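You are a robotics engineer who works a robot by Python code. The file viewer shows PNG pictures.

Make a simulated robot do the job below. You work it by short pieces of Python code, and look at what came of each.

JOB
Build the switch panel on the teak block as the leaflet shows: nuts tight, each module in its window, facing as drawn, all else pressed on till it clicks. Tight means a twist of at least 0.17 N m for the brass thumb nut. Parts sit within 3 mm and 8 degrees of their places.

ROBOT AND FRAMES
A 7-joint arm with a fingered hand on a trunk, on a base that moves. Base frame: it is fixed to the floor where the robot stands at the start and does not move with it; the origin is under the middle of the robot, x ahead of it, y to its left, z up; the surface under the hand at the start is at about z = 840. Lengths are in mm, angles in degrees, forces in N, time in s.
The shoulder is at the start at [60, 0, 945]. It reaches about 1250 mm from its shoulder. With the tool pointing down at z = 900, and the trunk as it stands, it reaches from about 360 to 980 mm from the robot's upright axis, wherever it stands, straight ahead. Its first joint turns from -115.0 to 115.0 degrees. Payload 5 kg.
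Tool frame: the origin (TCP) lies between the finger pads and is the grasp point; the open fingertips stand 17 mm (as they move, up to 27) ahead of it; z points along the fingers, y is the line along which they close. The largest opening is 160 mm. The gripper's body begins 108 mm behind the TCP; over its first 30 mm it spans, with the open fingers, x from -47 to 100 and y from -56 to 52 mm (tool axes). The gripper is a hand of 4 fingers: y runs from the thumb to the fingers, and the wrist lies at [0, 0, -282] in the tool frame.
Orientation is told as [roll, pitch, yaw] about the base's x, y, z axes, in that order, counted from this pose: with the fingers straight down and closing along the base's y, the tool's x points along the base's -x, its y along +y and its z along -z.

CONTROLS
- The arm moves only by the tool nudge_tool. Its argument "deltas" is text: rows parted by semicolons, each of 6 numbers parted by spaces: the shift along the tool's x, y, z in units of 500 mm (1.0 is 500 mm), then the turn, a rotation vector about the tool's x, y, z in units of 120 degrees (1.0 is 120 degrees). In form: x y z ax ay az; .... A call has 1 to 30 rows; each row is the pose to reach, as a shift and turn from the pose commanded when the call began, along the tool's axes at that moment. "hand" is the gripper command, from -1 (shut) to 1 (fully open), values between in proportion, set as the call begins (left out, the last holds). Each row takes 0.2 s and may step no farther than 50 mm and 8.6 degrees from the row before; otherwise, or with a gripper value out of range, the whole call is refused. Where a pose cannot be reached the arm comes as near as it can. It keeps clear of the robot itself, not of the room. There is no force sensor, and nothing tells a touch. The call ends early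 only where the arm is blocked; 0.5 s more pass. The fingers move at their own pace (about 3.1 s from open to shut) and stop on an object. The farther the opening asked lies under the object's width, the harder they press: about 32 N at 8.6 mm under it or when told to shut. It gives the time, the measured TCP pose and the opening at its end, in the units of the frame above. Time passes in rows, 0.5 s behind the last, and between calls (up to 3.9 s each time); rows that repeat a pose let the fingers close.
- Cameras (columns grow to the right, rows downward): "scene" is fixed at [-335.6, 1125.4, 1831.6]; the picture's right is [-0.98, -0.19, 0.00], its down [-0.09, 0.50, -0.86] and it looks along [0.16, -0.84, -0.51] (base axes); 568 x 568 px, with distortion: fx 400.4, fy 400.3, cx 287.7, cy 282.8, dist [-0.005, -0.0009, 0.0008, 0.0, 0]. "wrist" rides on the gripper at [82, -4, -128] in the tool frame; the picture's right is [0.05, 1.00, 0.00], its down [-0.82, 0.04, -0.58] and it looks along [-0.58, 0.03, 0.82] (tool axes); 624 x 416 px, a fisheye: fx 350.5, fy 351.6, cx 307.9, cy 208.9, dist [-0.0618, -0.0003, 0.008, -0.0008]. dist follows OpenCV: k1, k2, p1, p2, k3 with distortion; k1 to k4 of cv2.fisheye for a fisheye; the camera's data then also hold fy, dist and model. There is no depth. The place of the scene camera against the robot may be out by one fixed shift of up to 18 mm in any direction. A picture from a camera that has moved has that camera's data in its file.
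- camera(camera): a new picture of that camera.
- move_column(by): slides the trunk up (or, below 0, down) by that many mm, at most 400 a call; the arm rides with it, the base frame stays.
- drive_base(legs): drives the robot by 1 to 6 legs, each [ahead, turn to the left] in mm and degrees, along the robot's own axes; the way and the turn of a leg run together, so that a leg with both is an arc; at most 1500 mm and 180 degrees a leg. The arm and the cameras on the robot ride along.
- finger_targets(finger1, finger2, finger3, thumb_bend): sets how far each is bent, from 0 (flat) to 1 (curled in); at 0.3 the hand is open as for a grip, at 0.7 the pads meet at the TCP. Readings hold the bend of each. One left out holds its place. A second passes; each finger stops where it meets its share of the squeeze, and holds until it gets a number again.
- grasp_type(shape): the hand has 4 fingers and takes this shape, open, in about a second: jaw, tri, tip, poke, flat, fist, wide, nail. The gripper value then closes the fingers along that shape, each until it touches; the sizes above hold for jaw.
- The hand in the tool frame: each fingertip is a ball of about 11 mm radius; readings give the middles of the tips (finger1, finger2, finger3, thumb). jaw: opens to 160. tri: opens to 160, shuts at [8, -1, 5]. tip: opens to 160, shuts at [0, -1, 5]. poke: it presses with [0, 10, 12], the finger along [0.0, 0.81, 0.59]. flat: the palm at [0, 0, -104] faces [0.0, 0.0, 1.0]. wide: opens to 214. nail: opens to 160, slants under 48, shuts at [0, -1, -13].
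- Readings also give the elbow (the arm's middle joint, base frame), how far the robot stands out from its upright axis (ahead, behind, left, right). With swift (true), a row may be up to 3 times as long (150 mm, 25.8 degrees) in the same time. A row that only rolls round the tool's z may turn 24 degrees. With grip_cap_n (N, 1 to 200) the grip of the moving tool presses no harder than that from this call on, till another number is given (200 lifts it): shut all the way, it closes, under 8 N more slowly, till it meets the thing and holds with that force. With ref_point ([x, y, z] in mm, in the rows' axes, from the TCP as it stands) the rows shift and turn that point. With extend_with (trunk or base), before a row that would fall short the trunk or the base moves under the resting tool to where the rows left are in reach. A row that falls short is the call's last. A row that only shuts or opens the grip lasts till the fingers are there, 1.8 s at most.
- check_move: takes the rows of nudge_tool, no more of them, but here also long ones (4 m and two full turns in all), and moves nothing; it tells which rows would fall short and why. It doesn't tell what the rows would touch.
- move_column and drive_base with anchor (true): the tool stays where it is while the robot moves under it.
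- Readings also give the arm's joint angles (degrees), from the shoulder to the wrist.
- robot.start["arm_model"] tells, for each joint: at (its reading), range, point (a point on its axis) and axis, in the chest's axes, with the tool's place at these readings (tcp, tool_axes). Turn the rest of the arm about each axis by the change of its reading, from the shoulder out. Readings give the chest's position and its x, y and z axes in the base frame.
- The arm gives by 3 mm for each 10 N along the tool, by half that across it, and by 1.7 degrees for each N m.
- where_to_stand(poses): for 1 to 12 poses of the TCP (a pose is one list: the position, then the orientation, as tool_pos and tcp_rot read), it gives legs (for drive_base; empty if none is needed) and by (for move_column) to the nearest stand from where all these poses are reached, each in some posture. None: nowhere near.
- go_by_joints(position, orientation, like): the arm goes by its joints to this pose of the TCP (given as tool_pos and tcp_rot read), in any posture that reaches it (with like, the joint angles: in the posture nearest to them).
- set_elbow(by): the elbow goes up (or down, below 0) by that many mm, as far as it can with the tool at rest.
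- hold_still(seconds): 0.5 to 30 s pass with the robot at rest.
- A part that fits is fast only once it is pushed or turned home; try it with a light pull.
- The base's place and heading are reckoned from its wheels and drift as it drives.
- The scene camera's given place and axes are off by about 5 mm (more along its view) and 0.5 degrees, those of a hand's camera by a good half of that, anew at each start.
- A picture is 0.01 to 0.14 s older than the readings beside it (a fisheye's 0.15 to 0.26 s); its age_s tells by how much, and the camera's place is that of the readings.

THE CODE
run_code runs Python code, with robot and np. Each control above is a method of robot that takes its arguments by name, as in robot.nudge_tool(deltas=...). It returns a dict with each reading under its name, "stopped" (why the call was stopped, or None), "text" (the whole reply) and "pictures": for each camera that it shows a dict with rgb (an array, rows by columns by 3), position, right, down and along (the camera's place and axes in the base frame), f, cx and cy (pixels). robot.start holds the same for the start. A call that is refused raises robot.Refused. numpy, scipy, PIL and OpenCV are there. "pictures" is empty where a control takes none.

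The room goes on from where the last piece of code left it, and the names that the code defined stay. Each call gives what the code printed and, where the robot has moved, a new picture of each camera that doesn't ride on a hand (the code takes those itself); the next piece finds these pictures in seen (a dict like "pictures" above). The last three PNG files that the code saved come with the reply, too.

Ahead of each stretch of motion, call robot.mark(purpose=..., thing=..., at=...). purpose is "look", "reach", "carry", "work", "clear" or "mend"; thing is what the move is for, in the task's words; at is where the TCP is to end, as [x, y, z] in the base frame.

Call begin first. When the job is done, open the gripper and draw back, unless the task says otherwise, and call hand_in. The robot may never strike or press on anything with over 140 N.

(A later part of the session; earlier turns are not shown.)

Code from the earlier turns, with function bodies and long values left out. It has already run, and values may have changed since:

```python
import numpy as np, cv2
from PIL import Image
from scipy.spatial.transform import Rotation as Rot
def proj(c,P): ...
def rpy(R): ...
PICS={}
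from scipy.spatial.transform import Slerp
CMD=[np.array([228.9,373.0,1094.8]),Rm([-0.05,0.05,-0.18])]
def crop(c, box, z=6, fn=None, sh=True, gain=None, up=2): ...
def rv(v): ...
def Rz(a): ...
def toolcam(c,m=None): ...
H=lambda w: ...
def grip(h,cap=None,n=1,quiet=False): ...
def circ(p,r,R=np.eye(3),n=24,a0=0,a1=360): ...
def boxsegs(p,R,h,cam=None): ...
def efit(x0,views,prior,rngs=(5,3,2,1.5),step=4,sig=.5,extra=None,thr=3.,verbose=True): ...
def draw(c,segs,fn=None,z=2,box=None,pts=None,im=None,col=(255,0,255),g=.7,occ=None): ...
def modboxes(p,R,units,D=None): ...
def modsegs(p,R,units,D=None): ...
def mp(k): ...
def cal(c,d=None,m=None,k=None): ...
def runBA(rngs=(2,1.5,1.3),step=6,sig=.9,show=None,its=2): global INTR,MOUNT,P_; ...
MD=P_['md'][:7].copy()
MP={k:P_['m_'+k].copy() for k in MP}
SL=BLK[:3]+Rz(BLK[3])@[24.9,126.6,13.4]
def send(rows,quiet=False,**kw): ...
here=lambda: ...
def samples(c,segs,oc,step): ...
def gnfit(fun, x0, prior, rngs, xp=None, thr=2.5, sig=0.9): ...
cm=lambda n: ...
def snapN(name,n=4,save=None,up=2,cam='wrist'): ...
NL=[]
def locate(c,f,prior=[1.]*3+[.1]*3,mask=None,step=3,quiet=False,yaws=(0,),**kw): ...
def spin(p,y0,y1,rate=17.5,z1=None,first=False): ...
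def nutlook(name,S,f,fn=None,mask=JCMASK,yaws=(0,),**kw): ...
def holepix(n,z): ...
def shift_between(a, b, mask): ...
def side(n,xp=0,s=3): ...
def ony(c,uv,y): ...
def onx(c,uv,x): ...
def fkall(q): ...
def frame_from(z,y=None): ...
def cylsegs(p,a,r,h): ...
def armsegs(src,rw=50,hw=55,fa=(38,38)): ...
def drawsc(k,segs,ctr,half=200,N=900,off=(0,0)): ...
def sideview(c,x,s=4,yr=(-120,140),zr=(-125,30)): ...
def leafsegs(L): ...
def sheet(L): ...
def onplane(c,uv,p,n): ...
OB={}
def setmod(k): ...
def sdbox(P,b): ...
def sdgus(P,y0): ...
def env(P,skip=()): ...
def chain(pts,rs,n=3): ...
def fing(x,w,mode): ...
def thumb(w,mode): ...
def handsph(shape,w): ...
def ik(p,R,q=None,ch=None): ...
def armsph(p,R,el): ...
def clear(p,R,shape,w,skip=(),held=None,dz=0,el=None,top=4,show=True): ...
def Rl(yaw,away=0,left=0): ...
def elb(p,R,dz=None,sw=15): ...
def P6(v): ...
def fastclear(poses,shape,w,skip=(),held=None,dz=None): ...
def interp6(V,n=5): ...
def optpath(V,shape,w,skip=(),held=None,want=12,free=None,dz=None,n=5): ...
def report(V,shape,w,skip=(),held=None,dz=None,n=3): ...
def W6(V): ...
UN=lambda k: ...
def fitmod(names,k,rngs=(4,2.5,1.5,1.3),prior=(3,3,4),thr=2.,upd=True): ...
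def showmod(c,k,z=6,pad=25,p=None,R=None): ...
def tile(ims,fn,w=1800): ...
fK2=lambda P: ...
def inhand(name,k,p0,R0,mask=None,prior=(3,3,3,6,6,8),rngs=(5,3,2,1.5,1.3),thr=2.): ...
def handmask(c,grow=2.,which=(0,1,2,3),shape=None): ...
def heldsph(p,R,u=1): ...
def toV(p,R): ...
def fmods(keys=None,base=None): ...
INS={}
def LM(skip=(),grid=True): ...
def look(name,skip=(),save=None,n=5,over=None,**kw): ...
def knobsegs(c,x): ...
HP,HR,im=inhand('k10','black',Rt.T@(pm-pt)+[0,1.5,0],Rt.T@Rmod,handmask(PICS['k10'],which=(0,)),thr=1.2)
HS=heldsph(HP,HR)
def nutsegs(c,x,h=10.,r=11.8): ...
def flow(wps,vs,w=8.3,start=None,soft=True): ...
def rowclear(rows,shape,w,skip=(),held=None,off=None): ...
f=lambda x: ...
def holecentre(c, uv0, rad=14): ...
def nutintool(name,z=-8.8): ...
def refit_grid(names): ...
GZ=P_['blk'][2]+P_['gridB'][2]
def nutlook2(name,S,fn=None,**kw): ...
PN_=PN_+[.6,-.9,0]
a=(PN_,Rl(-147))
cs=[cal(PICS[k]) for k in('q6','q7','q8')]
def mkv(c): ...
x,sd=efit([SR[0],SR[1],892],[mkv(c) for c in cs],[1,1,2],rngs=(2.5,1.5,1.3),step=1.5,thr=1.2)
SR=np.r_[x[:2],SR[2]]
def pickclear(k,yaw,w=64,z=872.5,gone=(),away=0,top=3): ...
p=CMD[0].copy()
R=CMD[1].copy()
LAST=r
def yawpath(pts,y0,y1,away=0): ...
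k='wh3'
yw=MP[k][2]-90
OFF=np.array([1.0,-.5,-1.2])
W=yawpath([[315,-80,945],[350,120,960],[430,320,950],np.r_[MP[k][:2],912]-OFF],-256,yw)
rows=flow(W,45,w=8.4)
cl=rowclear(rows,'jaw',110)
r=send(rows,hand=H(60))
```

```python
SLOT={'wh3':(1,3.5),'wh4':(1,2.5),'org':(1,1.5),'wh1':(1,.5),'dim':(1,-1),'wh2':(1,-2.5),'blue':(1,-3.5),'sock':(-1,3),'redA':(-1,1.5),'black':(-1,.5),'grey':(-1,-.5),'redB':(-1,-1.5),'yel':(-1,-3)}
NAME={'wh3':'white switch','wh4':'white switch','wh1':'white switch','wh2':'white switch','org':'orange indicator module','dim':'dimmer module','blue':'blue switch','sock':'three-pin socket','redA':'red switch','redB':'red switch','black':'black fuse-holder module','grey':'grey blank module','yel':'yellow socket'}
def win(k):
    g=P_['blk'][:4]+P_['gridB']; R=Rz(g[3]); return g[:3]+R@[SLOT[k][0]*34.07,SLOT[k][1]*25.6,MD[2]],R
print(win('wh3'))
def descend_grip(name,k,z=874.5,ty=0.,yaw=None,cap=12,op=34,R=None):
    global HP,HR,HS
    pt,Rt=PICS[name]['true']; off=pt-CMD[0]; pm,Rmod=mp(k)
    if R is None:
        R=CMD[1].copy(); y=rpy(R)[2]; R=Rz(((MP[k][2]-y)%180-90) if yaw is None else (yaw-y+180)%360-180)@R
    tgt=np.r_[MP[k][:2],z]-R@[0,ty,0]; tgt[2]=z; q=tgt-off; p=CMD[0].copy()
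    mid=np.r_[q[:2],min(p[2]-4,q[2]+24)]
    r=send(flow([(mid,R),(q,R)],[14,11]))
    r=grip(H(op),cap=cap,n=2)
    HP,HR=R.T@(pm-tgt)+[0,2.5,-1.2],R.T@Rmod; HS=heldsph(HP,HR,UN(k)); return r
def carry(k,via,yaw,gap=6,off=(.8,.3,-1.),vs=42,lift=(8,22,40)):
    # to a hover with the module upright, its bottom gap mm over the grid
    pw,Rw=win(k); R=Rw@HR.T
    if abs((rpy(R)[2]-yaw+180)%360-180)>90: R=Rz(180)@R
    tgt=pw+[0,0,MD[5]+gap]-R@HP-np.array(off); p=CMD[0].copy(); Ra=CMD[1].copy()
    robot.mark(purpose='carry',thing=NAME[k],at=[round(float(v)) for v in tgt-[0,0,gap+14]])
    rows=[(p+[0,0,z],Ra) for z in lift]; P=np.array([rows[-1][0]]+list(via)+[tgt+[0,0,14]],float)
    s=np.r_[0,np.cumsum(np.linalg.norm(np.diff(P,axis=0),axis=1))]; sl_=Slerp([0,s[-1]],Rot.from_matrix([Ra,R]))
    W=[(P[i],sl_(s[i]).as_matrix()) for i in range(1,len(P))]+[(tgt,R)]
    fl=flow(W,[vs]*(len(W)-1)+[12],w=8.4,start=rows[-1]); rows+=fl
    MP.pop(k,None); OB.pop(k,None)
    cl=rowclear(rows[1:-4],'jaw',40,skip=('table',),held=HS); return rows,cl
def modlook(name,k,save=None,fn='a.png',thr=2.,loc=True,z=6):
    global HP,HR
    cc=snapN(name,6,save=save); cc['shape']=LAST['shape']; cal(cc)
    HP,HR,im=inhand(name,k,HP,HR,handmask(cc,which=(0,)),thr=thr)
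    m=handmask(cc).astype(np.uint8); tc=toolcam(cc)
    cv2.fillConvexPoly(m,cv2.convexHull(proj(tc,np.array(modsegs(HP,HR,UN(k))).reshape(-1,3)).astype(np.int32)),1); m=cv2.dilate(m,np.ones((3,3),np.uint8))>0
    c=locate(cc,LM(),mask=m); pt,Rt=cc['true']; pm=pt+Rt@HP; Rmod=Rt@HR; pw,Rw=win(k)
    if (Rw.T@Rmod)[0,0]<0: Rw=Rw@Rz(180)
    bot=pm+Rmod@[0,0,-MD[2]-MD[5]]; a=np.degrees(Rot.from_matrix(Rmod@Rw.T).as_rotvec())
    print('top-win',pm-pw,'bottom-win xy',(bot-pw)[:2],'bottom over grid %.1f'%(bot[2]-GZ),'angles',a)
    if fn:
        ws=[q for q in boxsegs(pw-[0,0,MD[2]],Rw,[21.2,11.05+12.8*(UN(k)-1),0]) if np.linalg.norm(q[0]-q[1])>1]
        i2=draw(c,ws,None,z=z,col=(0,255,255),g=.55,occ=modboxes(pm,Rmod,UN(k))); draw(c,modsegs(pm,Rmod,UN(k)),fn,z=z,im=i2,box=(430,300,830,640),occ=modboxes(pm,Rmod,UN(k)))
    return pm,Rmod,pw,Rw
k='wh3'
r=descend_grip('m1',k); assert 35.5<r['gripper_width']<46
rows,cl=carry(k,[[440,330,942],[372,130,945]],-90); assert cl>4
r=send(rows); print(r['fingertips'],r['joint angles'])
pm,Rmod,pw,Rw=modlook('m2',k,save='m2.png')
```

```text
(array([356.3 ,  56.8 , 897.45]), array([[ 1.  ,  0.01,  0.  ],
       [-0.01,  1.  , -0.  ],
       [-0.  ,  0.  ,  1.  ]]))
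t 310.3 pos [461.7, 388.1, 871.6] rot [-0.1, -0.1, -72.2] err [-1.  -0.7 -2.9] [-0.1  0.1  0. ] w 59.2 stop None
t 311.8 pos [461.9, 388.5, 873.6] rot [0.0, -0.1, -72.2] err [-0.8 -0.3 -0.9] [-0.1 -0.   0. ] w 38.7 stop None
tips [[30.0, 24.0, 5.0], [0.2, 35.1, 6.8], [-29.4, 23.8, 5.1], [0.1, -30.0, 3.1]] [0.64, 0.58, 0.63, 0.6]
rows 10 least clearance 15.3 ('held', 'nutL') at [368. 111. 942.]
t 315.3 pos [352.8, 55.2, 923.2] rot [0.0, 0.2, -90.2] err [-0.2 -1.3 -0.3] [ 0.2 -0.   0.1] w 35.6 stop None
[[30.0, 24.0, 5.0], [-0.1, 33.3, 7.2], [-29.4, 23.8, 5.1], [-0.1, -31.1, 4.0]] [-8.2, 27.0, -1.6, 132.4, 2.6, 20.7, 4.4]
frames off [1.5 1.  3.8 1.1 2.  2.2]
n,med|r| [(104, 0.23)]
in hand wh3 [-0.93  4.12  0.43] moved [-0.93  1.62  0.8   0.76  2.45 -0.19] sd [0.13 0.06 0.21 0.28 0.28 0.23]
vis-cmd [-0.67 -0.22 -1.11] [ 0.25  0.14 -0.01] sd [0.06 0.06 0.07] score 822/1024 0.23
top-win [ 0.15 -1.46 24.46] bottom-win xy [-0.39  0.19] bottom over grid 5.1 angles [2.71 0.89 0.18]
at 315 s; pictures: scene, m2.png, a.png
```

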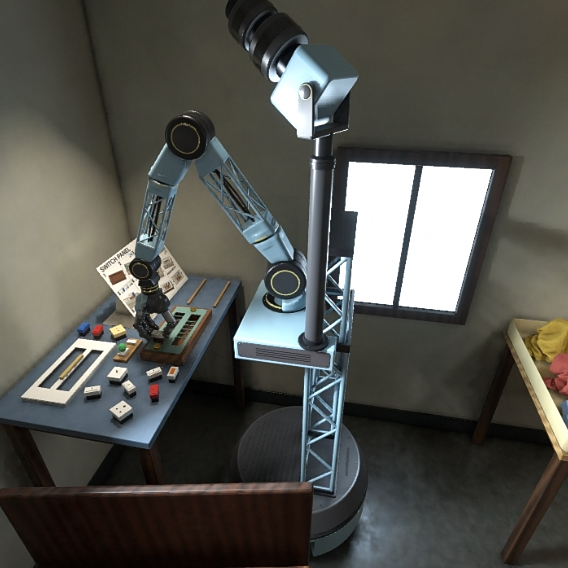

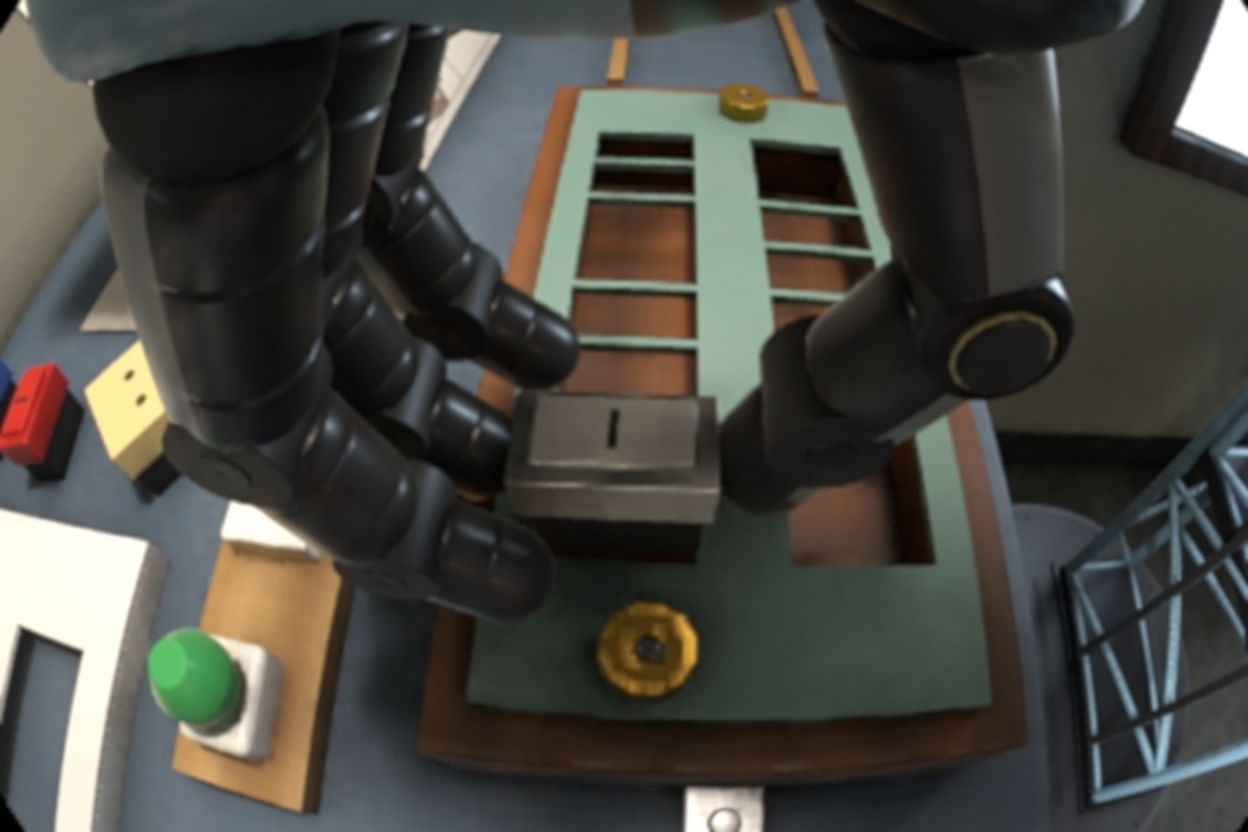

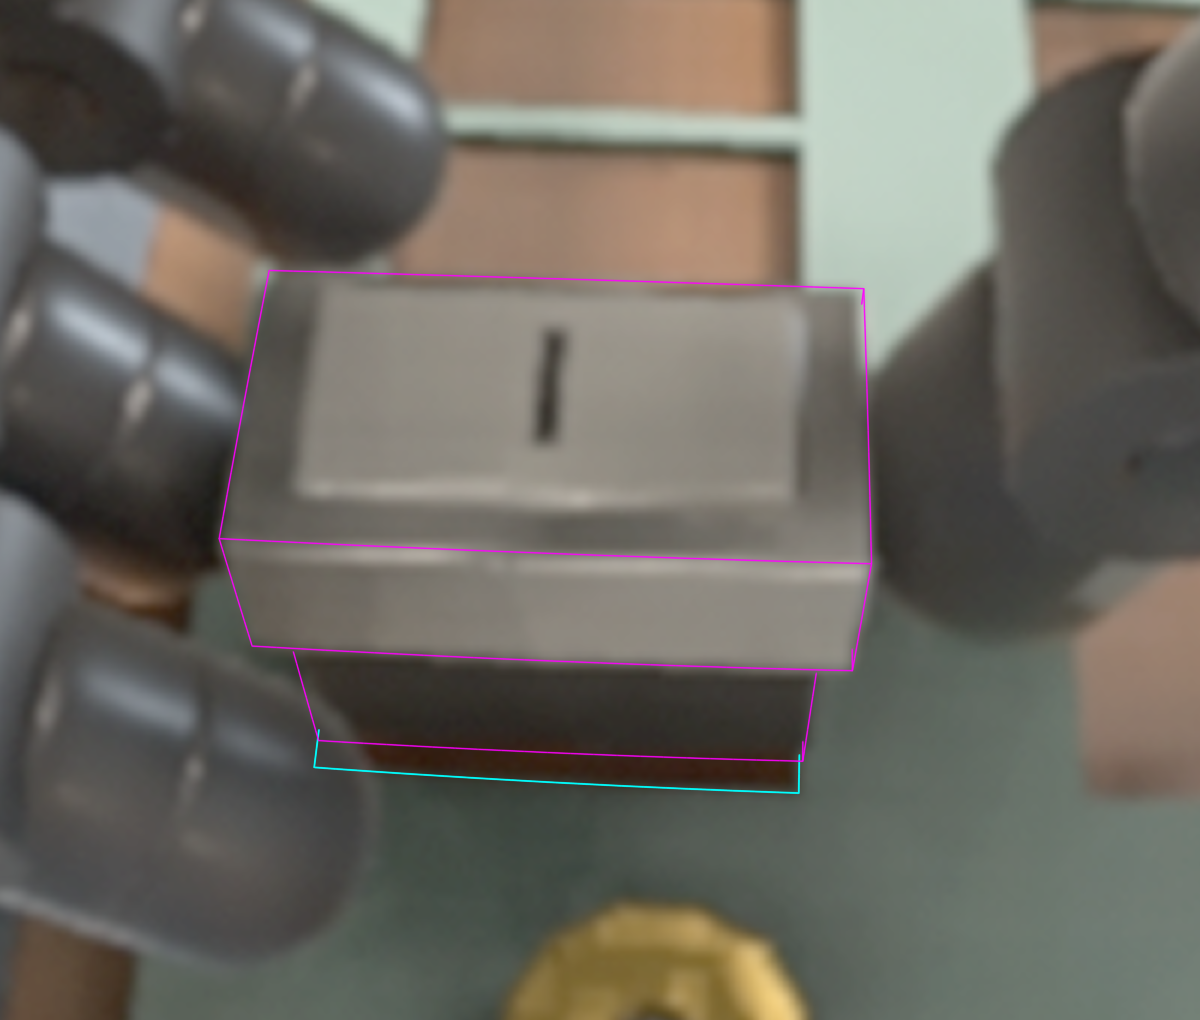

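```python
p=CMD[0].copy(); R=CMD[1].copy(); d=np.array([.4,-.1,0])
r=send([(p+d+[0,0,z],R) for z in(-2,-4,-6,-8,-9.5,-10)])
pm,Rmod,pw,Rw=modlook('m3',k)
```

```text
t 317.0 pos [354.3, 55.4, 912.9] rot [0.0, 0.2, -90.2] err [ 0.9 -1.  -0.6] [ 0.2 -0.   0.1] w 35.9 stop None
frames off [1.6 0.5 6.  8.1 1.9 0.4]
n,med|r| [(92, 0.26)]
in hand wh3 [-0.74  3.28  0.17] moved [ 0.19 -0.84 -0.26  0.6  -2.85 -0.83] sd [0.15 0.06 0.24 0.31 0.21 0.25]
vis-cmd [ 0.13 -0.06 -1.11] [ 0.24  0.08 -0.  ] sd [0.06 0.06 0.07] score 794/999 0.23
top-win [ 0.51 -1.2  14.73] bottom-win xy [-0.38 -1.31] bottom over grid -4.6 angles [-0.16  1.46  0.99]
at 317 s; pictures: scene, a.png
```

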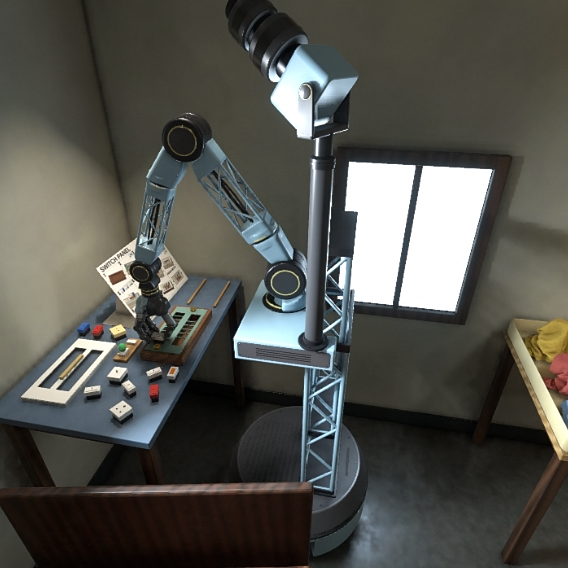

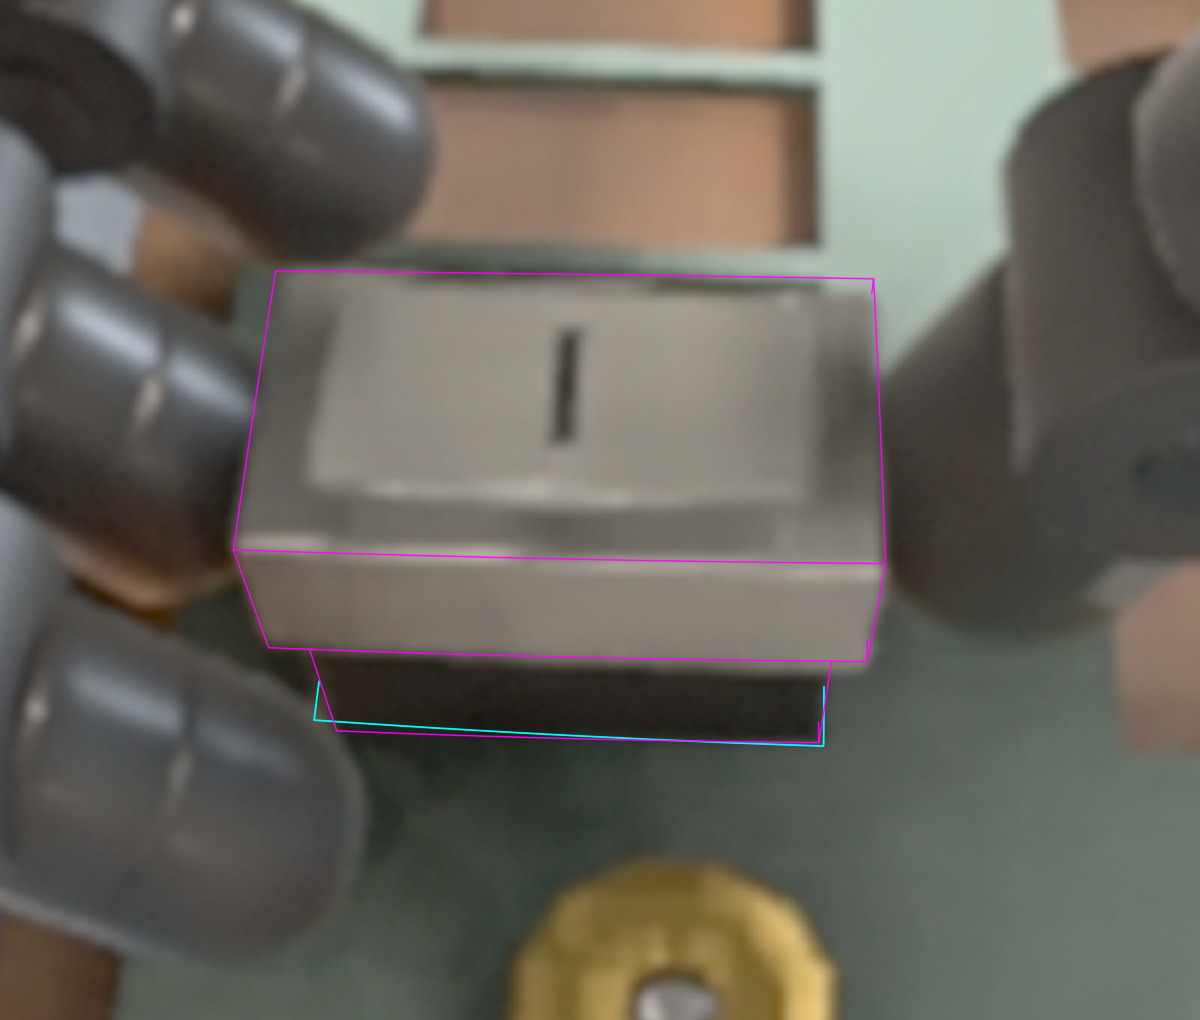

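```python
p=CMD[0].copy(); R=CMD[1].copy()
r=send([(p+[0,.3,z],R) for z in(-4,-7.5,-8.8)])
snapN('m4',4); PICS['m4']['shape']='jaw'
off=PICS['m3']['true'][0]-PICS['m3']['cmd'][0]; pw,Rw=win(k)
robot.mark(purpose='work',thing=NAME[k],at=[399,57,912])
Rp=Rl(-90.3); p=CMD[0].copy(); q=pw+[0,0,2.5]-Rp@[0,-43,18.5]-off
clear(q+off-[0,0,12],Rp,'jaw',60,el=elb(q,Rp),top=5)
rows=[(p,R),(p+[0,0,1],R),(p+[0,0,11],R),(p+[3,0,25],R),((p+q)/2*[1,1,0]+[0,0,q[2]+14],Rp),(q+[-4,0,12],Rp),(q+[0,0,10.5],Rp),(q+[0,0,10],Rp)]
print(np.round([x[0] for x in rows]))
r=send(rows,hand=H(60)); print(r['fingertips'])
def capfit(name,k,z0=None,fn='a.png',free=(.4,.4,6,1.5,1.5,.7),extra_occ=True,rngs=(5,3,2,1.3)):
    cc=PICS[name]; c=cal(cc); pw,Rw=win(k); oc=[modboxes(*v,UN(j))[0] for j,v in INS.items() if j!=k]; best=None
    def f(x):
        b=modboxes(pw+x[:3],rv(x[3:])@Rw,UN(k))[0]; return c,boxsegs(*b),[b]+oc
    for z in ((0,2,4,6) if z0 is None else (z0,)):
        b=modboxes(pw+[0,0,z],Rw,UN(k))[0]; P,T=samples(c,boxsegs(*b),[b]+oc,1.5); Pl=(P-pw-[0,0,z]); 
        o=gnfit(lambda x:(c,pw+x[:3]+Pl@rv(x[3:]).T,T),np.r_[0,0,z,0,0,0],free,(2.5,1.5,1.3),thr=1.5)
        if best is None or o[2]>best[2]: best=o
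    x=best[0]; print(k,'cap vs seat',x,'sd',best[1][:3],'score %.0f/%d'%best[2:4])
    if fn:
        s=f(x); uv=(np.array([623,415])-proj(c,pw)[0])*2; draw(c,s[1],fn,z=7,box=(max(0,uv[0]-170),max(0,uv[1]-100),uv[0]+170,uv[1]+130),occ=s[2],g=.55)
    return x
c=look('m5',save='m5.png'); x=capfit('m5',k)
```

```text
t 318.1 pos [354.1, 56.7, 904.0] rot [0.0, 0.2, -90.2] err [ 0.7 -0.  -0.7] [ 0.2 -0.   0.1] w 36.5 stop None
frames off [1.4 1.5 5.5 2.6]
[399.  57. 906.] [  0.   0. -90.] th/block 6 f1/lamp 9 th/nutL 15 f2/fuse 23 f3/block 29 el [ 163.  136. 1591.]
[[353.  57. 905.]
 [353.  57. 906.]
 [353.  57. 916.]
 [356.  57. 930.]
 [376.  57. 934.]
 [395.  57. 932.]
 [399.  57. 930.]
 [399.  57. 930.]]
t 321.2 pos [399.8, 57.4, 927.9] rot [0.0, 0.2, -90.2] err [ 0.6  0.8 -1.7] [ 0.2 -0.   0.1] w 59.0 stop None
[[29.8, 40.1, 6.0], [-0.3, 40.4, 5.2], [-30.2, 39.8, 5.8], [0.2, -42.5, 4.1]]
frames off [0.2 4.8 2.2 1.1 5.8]
vis-cmd [-0.35  0.79 -0.98] [0.23 0.05 0.  ] sd [0.06 0.06 0.07] score 854/1085 0.28
true [398.83  57.42 928.57] [ -0.06   0.23 -90.3 ]
wh3 cap vs seat [ 0.04 -0.37  5.65 -2.57 -0.69  0.6 ] sd [0.12 0.24 0.5 ] score 100/124
at 321 s; pictures: scene, m5.png, a.png
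```

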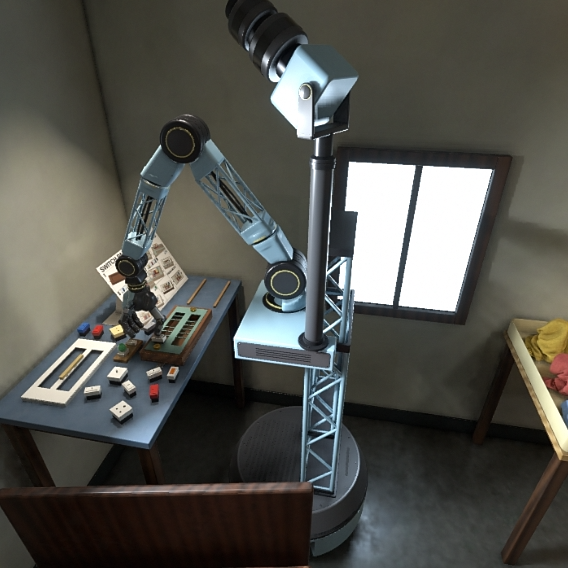

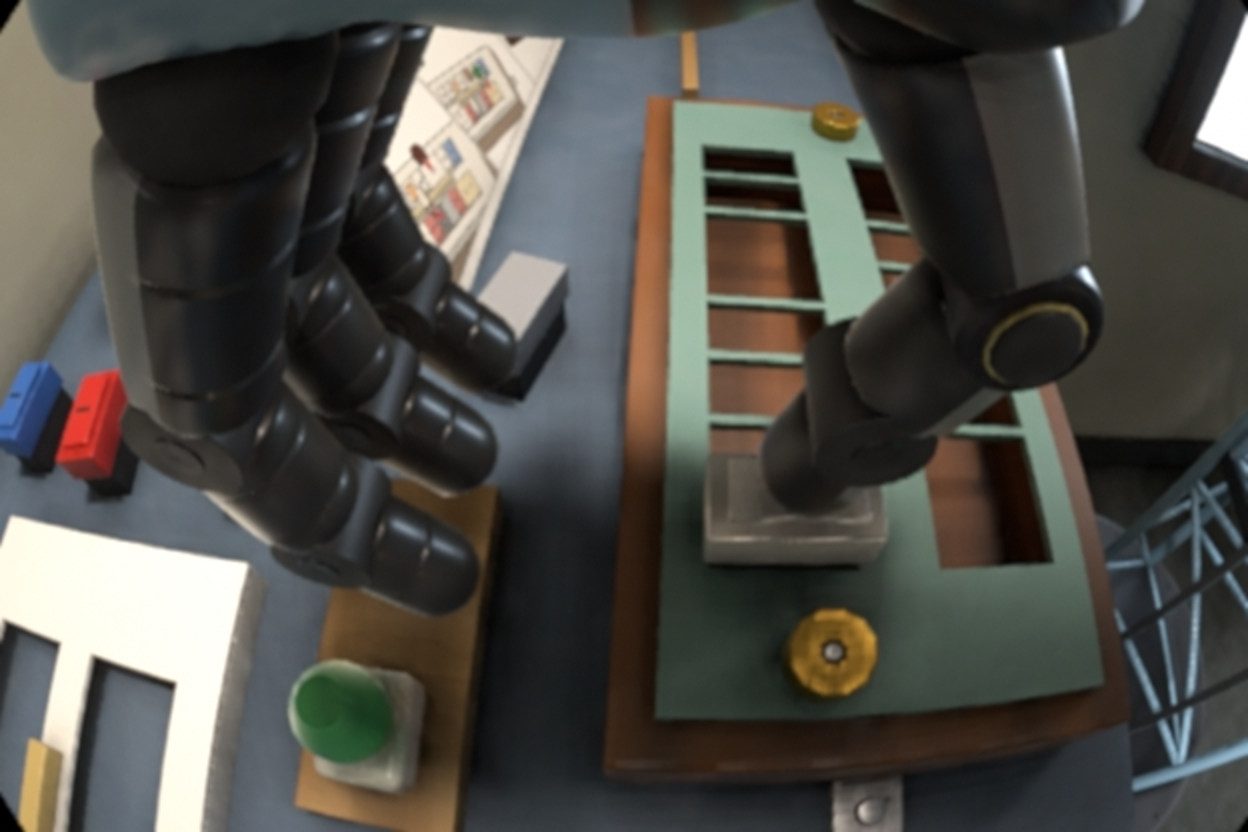

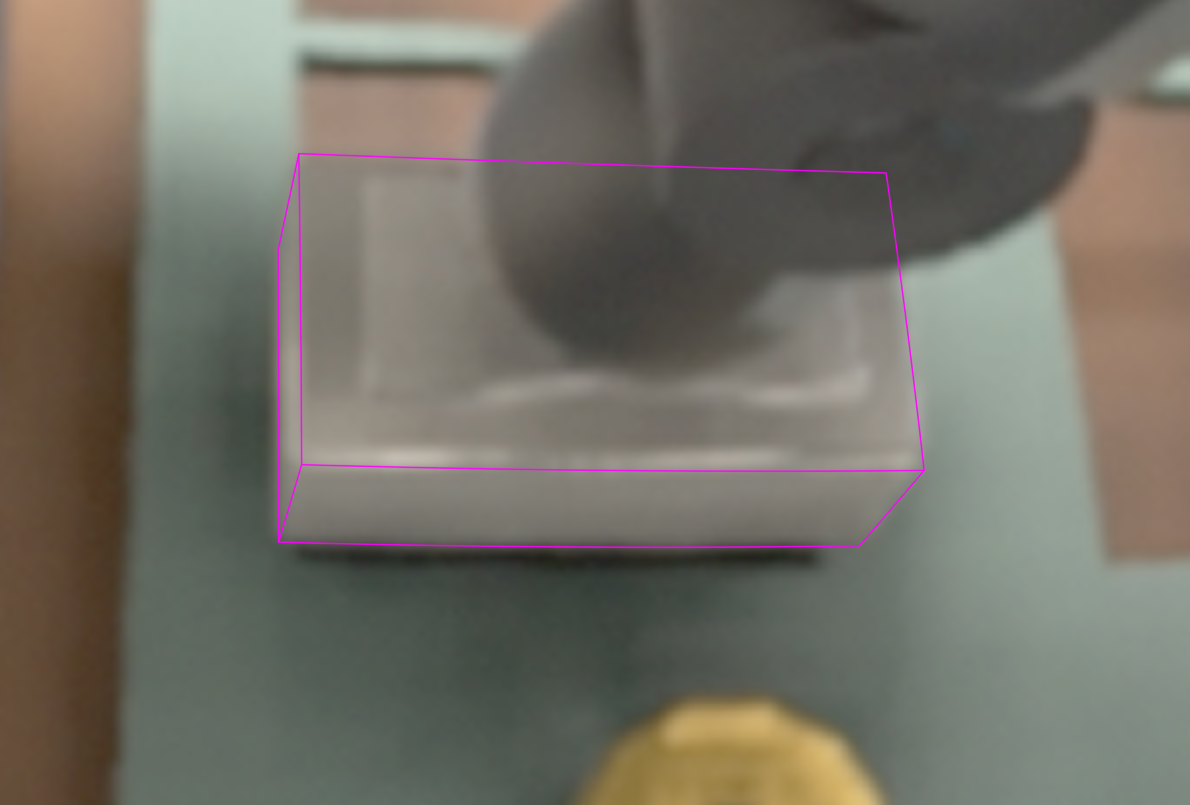

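```python
r=send([(q+[0,0,z],Rp) for z in(6,2,-2,-4,-4.5)]); print(r['fingertips'])
c=look('m6'); x=capfit('m6',k)
if x[2]>1.0:
    r=send([(q+[0,0,z],Rp) for z in(-7.5,-10,-10.5)]); print(r['fingertips'])
    c=look('m7'); x=capfit('m7',k,fn='b.png')
```

```text
t 322.6 pos [398.9, 56.8, 919.1] rot [-1.1, 0.3, -90.5] err [-0.3  0.2  4. ] [ 0.3  1.1 -0.2] w 60.1 stop None
[[29.8, 40.1, 6.0], [-0.3, 40.4, 5.2], [-30.2, 39.8, 5.8], [-0.1, -41.4, 3.3]]
frames off [4.5 3.5 7.5 0.3 0.6]
vis-cmd [-0.74  0.55  4.09] [ 0.29  1.12 -0.19] sd [0.05 0.06 0.07] score 806/1039 0.28
true [398.43  57.18 919.15] [ -1.12   0.28 -90.49]
wh3 cap vs seat [-0.39 -0.14 -0.22 -2.75 -1.36  0.43] sd [0.13 0.23 0.48] score 92/112
at 323 s; pictures: scene, a.png
```

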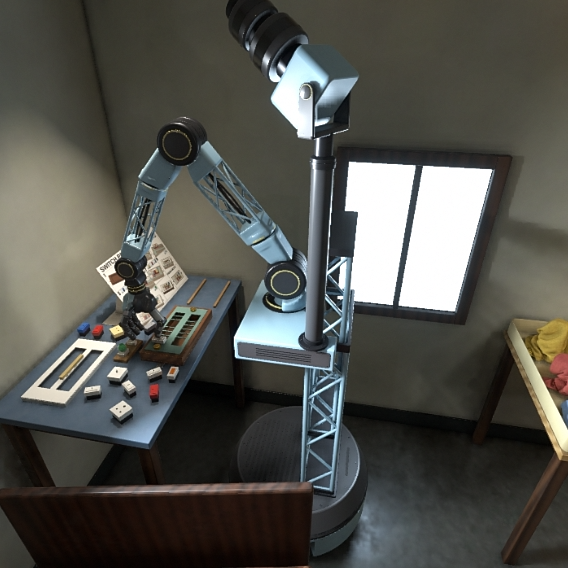

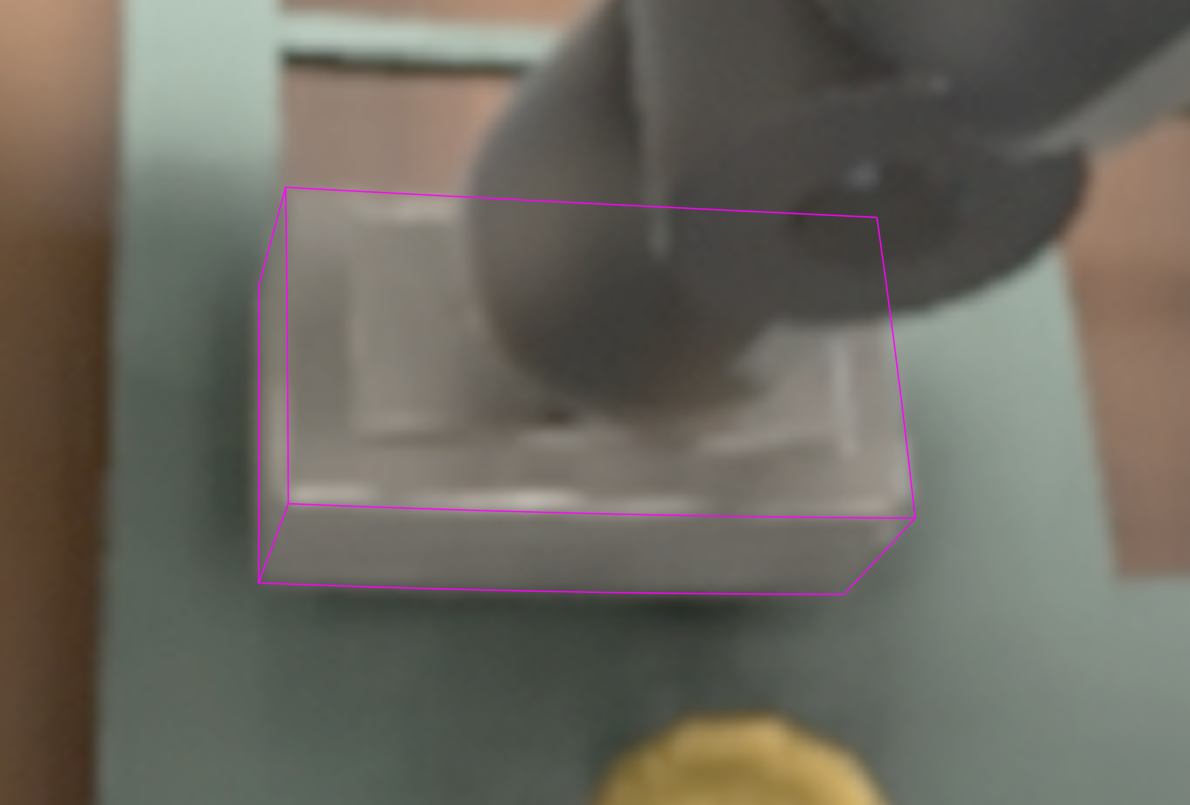

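```python
r=send([(q+[0,0,z],Rp) for z in(-7.5,-9.5,-10)]); print(r['fingertips'])
c=look('m7'); x=capfit('m7',k,fn='b.png')
for n in('m5','m6','m7'):
    pt,Rt=PICS[n]['true']; print(n,'thumb centre',pt+Rt@[0,-42,4],pt+Rt@PICS[n]['fingertips'][3])
def topview(n,ctr,z,hx=35,hy=25,s=14):
    c=cal(PICS[n]); X,Y=np.meshgrid(np.arange(hx,-hx,-1/s),np.arange(-hy,hy,1/s)); uv=proj(c,np.c_[X.ravel()+ctr[0],Y.ravel()+ctr[1],np.full(X.size,z)]).astype(np.float32)
    im=cv2.remap(c['rgb'],uv[:,0].reshape(X.shape),uv[:,1].reshape(X.shape),cv2.INTER_CUBIC); return (255*(im/255.)**.55).astype(np.uint8)
ims=[topview(n,pw,GZ,hy=30,s=9) for n in('m5','m6','m7')]
for im in ims: cv2.line(im,(0,int((30+12.4)*9)),(60,int((30+12.4)*9)),(255,0,255),1); cv2.line(im,(560,int((30+12.4)*9)),(630,int((30+12.4)*9)),(255,0,255),1)
tile(ims,'a.png',w=2000)
```

```text
t 323.7 pos [399.2, 56.9, 918.8] rot [-2.1, 0.3, -90.4] err [0.  0.3 9.2] [ 0.3  2.1 -0.1] w 59.2 stop None
[[29.8, 40.1, 6.0], [-0.3, 40.4, 5.2], [-30.2, 39.8, 5.8], [0.3, -41.4, 4.1]]
vis-cmd [-0.17  0.55  9.32] [ 0.27  1.97 -0.19] sd [0.05 0.06 0.07] score 793/1036 0.28
true [399.01  57.18 918.87] [ -1.97   0.25 -90.5 ]
wh3 cap vs seat [-0.03 -0.11 -0.18 -2.84  0.23 -0.18] sd [0.21 0.23 0.49] score 83/101
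m5 thumb centre [356.82  57.66 924.61] [356.32  57.86 924.51]
m6 thumb centre [356.37  57.56 915.97] [356.98  57.45 916.65]
m7 thumb centre [356.9   57.56 916.32] [357.5   57.85 916.2 ]
at 324 s; pictures: scene, b.png, a.png
```

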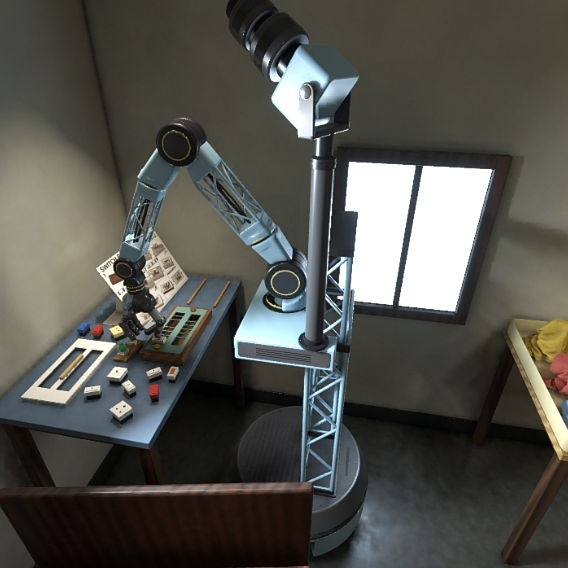

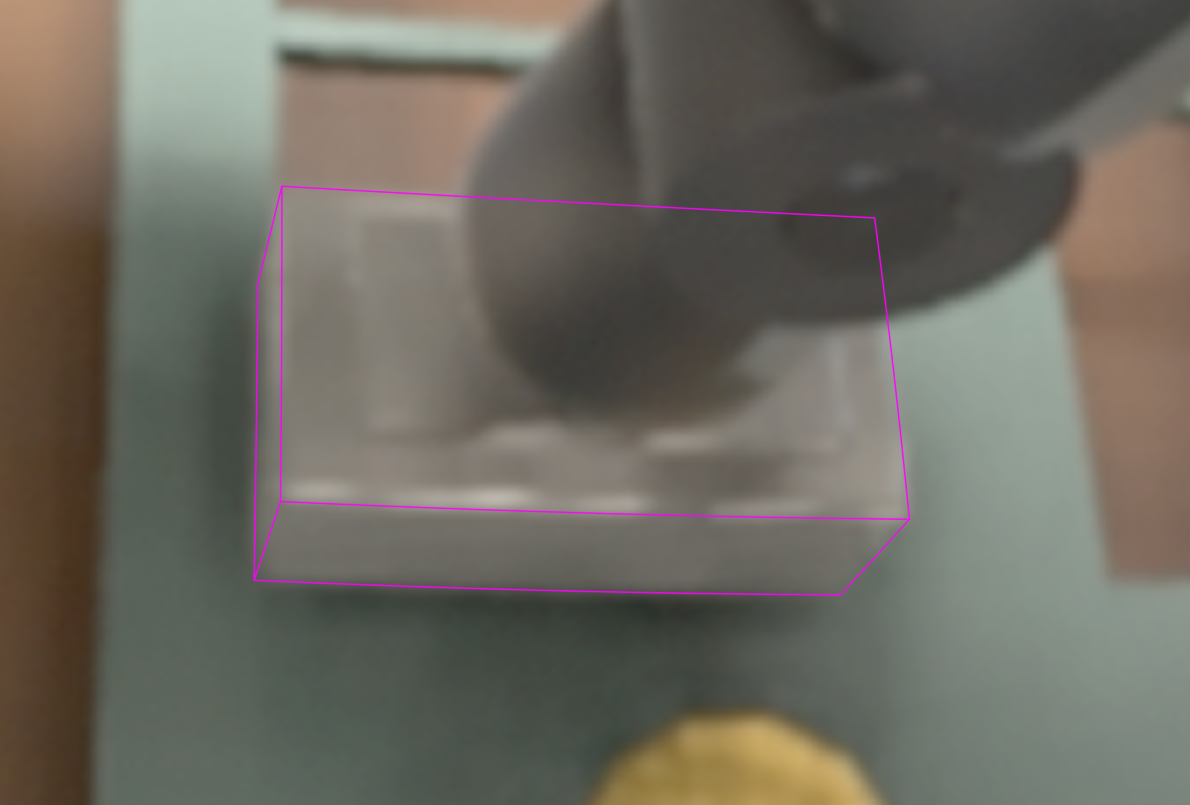

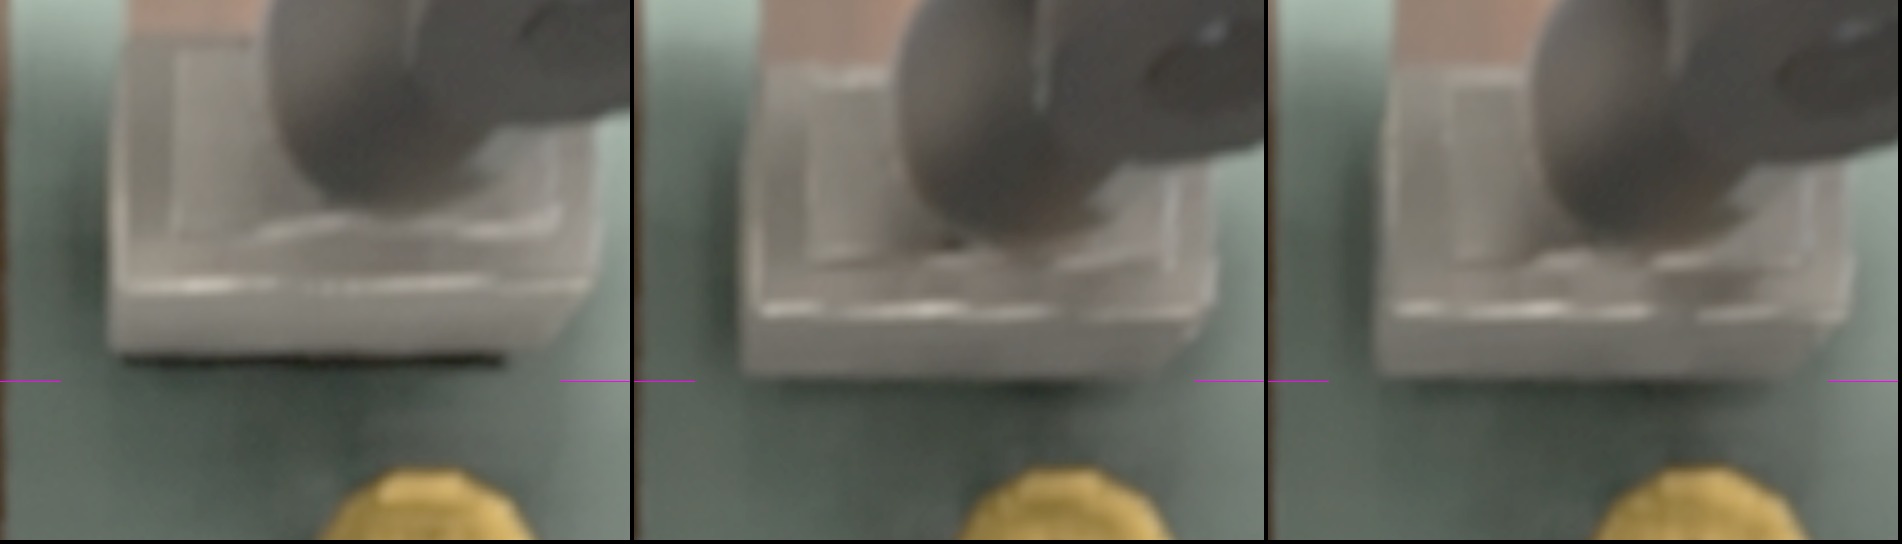

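```python
g=np.array([pw[0]-2,pw[1],903.2])-off
r=send([(q+[0,0,-2],Rp),(q+[-3,0,6],Rp),(np.r_[(q[:2]+g[:2])/2,q[2]+7],Rp),(np.r_[g[:2]+[4,0],q[2]+4],Rp),(g+[0,0,13],Rp),(g+[0,0,4],Rp),(g+[0,0,.5],Rp),(g,Rp)])
r=grip(H(33),cap=9,n=1)
c=look('m8'); x8=capfit('m8',k,0)
r=send([(g+[0,0,2],Rp),(g+[0,0,3.5],Rp),(g+[0,0,4],Rp)]); print(r['fingertips'])
c=look('m9'); x9=capfit('m9',k,fn='b.png')
tile([topview(n,pw,GZ,hy=30,s=9) for n in('m8','m9')],'a.png',w=2000)
```

```text
t 325.5 pos [353.9, 56.7, 904.2] rot [0.0, 0.2, -90.2] err [-0.3 -0.2 -0.1] [ 0.2 -0.   0.1] w 58.9 stop None
t 327.0 pos [353.4, 56.8, 904.4] rot [0.0, 0.2, -90.2] err [-0.8 -0.1  0.1] [ 0.2 -0.   0.1] w 37.7 stop None
tips [[29.8, 25.3, 6.1], [0.1, 32.5, 6.8], [-31.0, 25.5, 4.9], [-0.1, -31.7, 3.9]] [0.63, 0.59, 0.63, 0.6]
frames off [0.4 0.4 7.3 1.5 2.7]
vis-cmd [-0.71 -0.65 -1.14] [0.21 0.05 0.01] sd [0.05 0.06 0.06] score 783/986 0.24
true [353.46  56.2  903.17] [ -0.05   0.21 -90.29]
wh3 cap vs seat [ 0.21 -0.14 -0.28 -2.73 -0.19 -0.11] sd [0.13 0.22 0.41] score 83/99
t 327.9 pos [354.9, 55.8, 905.6] rot [-0.1, 0.2, -90.2] err [ 0.7 -1.1 -2.7] [0.2 0.1 0.1] w 36.3 stop None
[[30.1, 25.9, 5.4], [0.1, 32.5, 6.8], [-29.6, 24.9, 5.0], [-0.1, -31.7, 3.9]]
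frames off [2.3 3.7 0.5 0.4 0.8]
vis-cmd [-0.34 -0.54 -3.82] [0.2 0.1 0. ] sd [0.05 0.05 0.06] score 791/1000 0.24
true [353.83  56.32 904.48] [ -0.1   0.2 -90.3]
wh3 cap vs seat [ 0.47  0.06  0.14 -2.86  0.39  0.01] sd [0.13 0.22 0.4 ] score 87/100
at 328 s; pictures: scene, b.png, a.png
```

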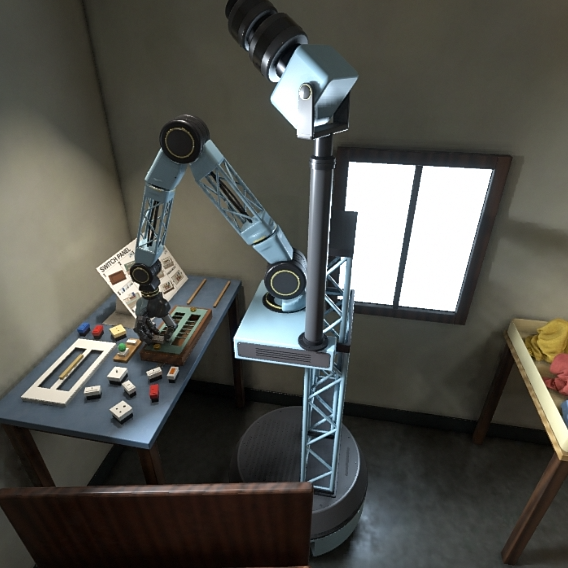

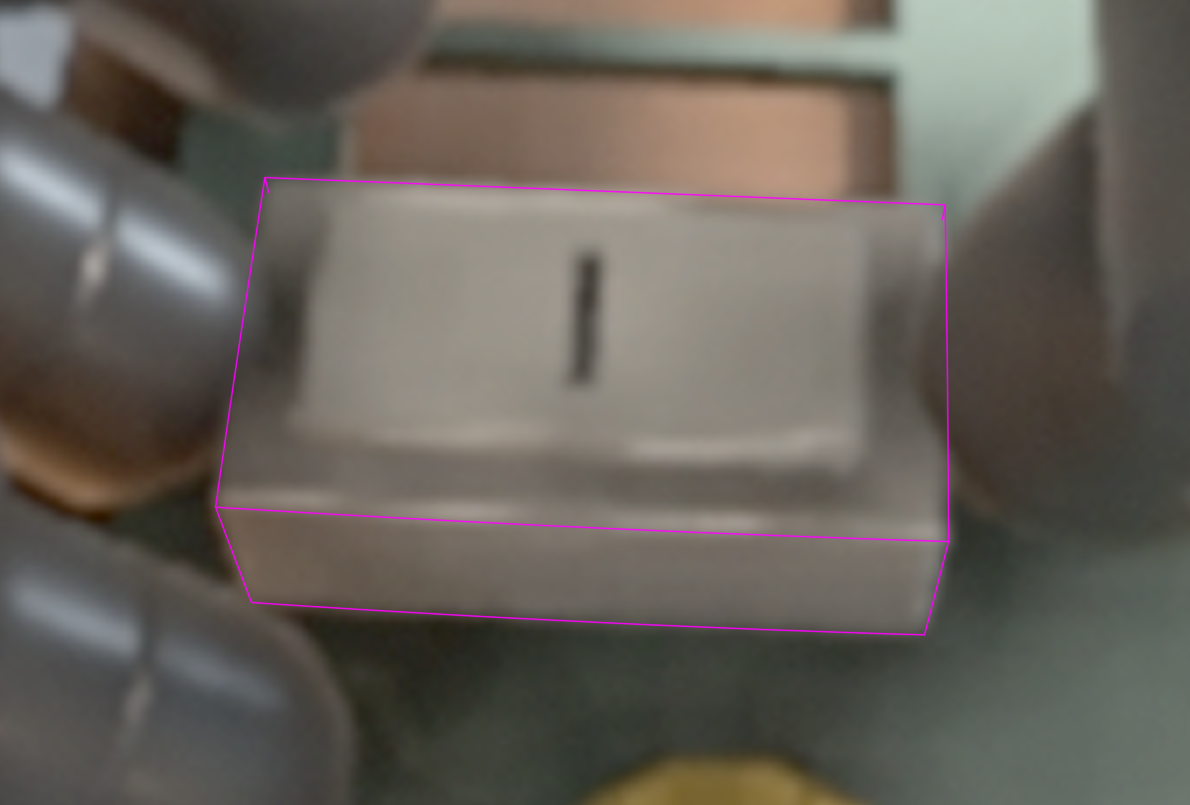

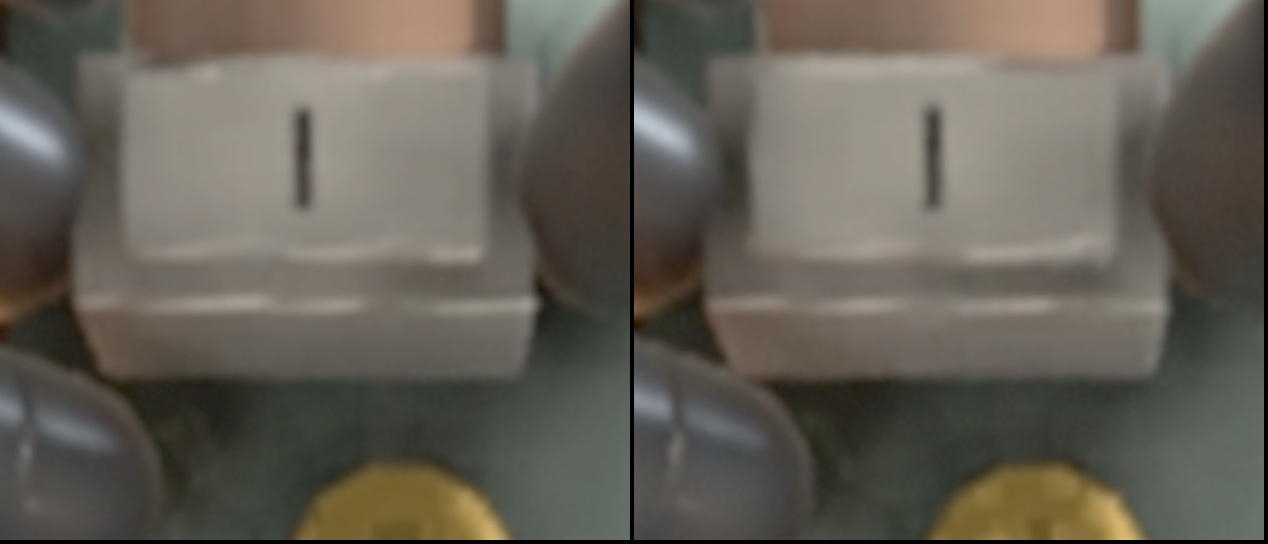

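```python
INS[k]=win(k)
def setins(k):
    pw,Rw=win(k); INS[k]=(pw,Rw); OB['i_'+k]=(pw-[0,0,6.5],Rw,np.array([23.1,12.4+12.8*(UN(k)-1),9. if k[:2] in('wh','re','bl','or') and k!='black' else 6.5]))
setins(k)
def inhand(name,k,p0,Ra,mask=None,prior=(2,3,2,1.5,.6,3),rngs=(4,2.5,1.5,1.3),thr=2.,quiet=False,bottom=True):
    cc=PICS[name]
    if mask is not None: cc['mask']=mask
    cal(cc); tc=toolcam(cc); S0=modsegs(p0,Ra,UN(k)); ctr=p0
    keep=[i for i,(a,b) in enumerate(S0) if not(abs((a-p0)@Ra[:,2])<.1 and abs((b-p0)@Ra[:,2])<.1 and min(a[0],b[0])>p0[0]+3) and (bottom or max(-(a-p0)@Ra[:,2],-(b-p0)@Ra[:,2])<20)]
    P,T=samples(tc,[S0[i] for i in keep],modboxes(p0,Ra,UN(k)),1.5); best=None
    for st in [(0,0,0),(0,1.5,0),(0,-1.5,0),(1.5,0,0),(-1.5,0,0),(0,3,0)]:
        o=gnfit(lambda x:(tc,p0+x[:3]+(P-p0)@rv(x[3:]).T,T),np.r_[st,0,0,0],prior,rngs,thr=thr,sig=.6)
        if best is None or o[2]>best[2]: best=o
    x=best[0]; p=p0+x[:3]; R=rv(x[3:])@Ra
    if not quiet: print('in hand',k,p,'moved',x,'sd',best[1],'score %.0f/%d'%best[2:4])
    return p,R,None
Rt=PICS['m2']['true'][1]; Rn0=Rl(-90).T@np.eye(3)
a,b,_=inhand('m2','wh3',np.array([0,2.5,-.4]),Rn0,handmask(PICS['m2'],which=(0,)))
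pt,Rt=PICS['m2']['true']; print('m2 bottom',pt+Rt@(a+b@[0,0,-34.8])-win('wh3')[0]+[0,0,15.43])
def reach(k,via,yaw,first=(),op=60,z=906,off=(.3,.5,-.6),vs=44,away=0,shape='jaw'):
    robot.mark(purpose='reach',thing=NAME[k],at=[round(float(MP[k][0])),round(float(MP[k][1])),874])
    rows=list(first); st=rows[-1] if rows else (CMD[0],CMD[1]); R=Rl(yaw,away); tgt=np.r_[MP[k][:2],z]-np.array(off)
    P=np.array([st[0]]+list(via)+[tgt],float); s=np.r_[0,np.cumsum(np.linalg.norm(np.diff(P,axis=0),axis=1))]
    y0=rpy(st[1])[2]; y0=(y0+215)%360-215
    W=[]
    for i in range(1,len(P)):
        for t in(.5,1):
            u=(s[i-1]*(1-t)+s[i]*t)/s[-1]; W.append((P[i-1]*(1-t)+P[i]*t,Rl(y0+(yaw-y0)*u,away*u)))
    rows+=flow(W,vs,w=8.4,start=st); cl=rowclear(rows[len(first):],shape,op); assert cl>3.5
    r=send(rows,hand=H(op)); return r
k='wh4'; p=CMD[0].copy(); R=CMD[1].copy()
r=reach(k,[[385,150,936],[440,270,925]],MP[k][2]-90,first=[(p-[0,0,2],R),(p-[0,0,1],R),(p+[0,2,12],R),(p+[3,14,24],R)])
c=look('m10',skip=(k,),save='m10.png'); fitmod(['m10'],k); Image.fromarray(showmod('m10',k,z=6)).save('b.png')
```

```text
in hand wh3 [-0.56  4.08  0.4 ] moved [-0.56  1.58  0.8   0.97  0.2   0.07] sd [0.16 0.06 0.22 0.29 0.57 0.26] score 91/107
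m2 bottom [-0.56 -0.81  5.13]
rows 9 least clearance 7.5 ('th', 'i_wh3') at [358.  67. 915.]
t 331.6 pos [464.0, 315.6, 905.2] rot [0.3, -0.1, -66.4] err [-0.3 -1.  -1.4] [ 0.  -0.3 -0.2] w 59.1 stop None
frames off [2.6 0.1 1.4 6.9 3.4]
vis-cmd [-0.24 -0.4  -1.25] [ 0.1  -0.28 -0.14] sd [0.09 0.07 0.11] score 1071/1368 0.26
true [464.07 316.17 905.35] [  0.29  -0.02 -66.33]
n,med|r| [(117, 0.22)]
wh4 [464.62 316.75  23.58] [0.05 0.04 0.17]
at 332 s; pictures: scene, m10.png, b.png
```

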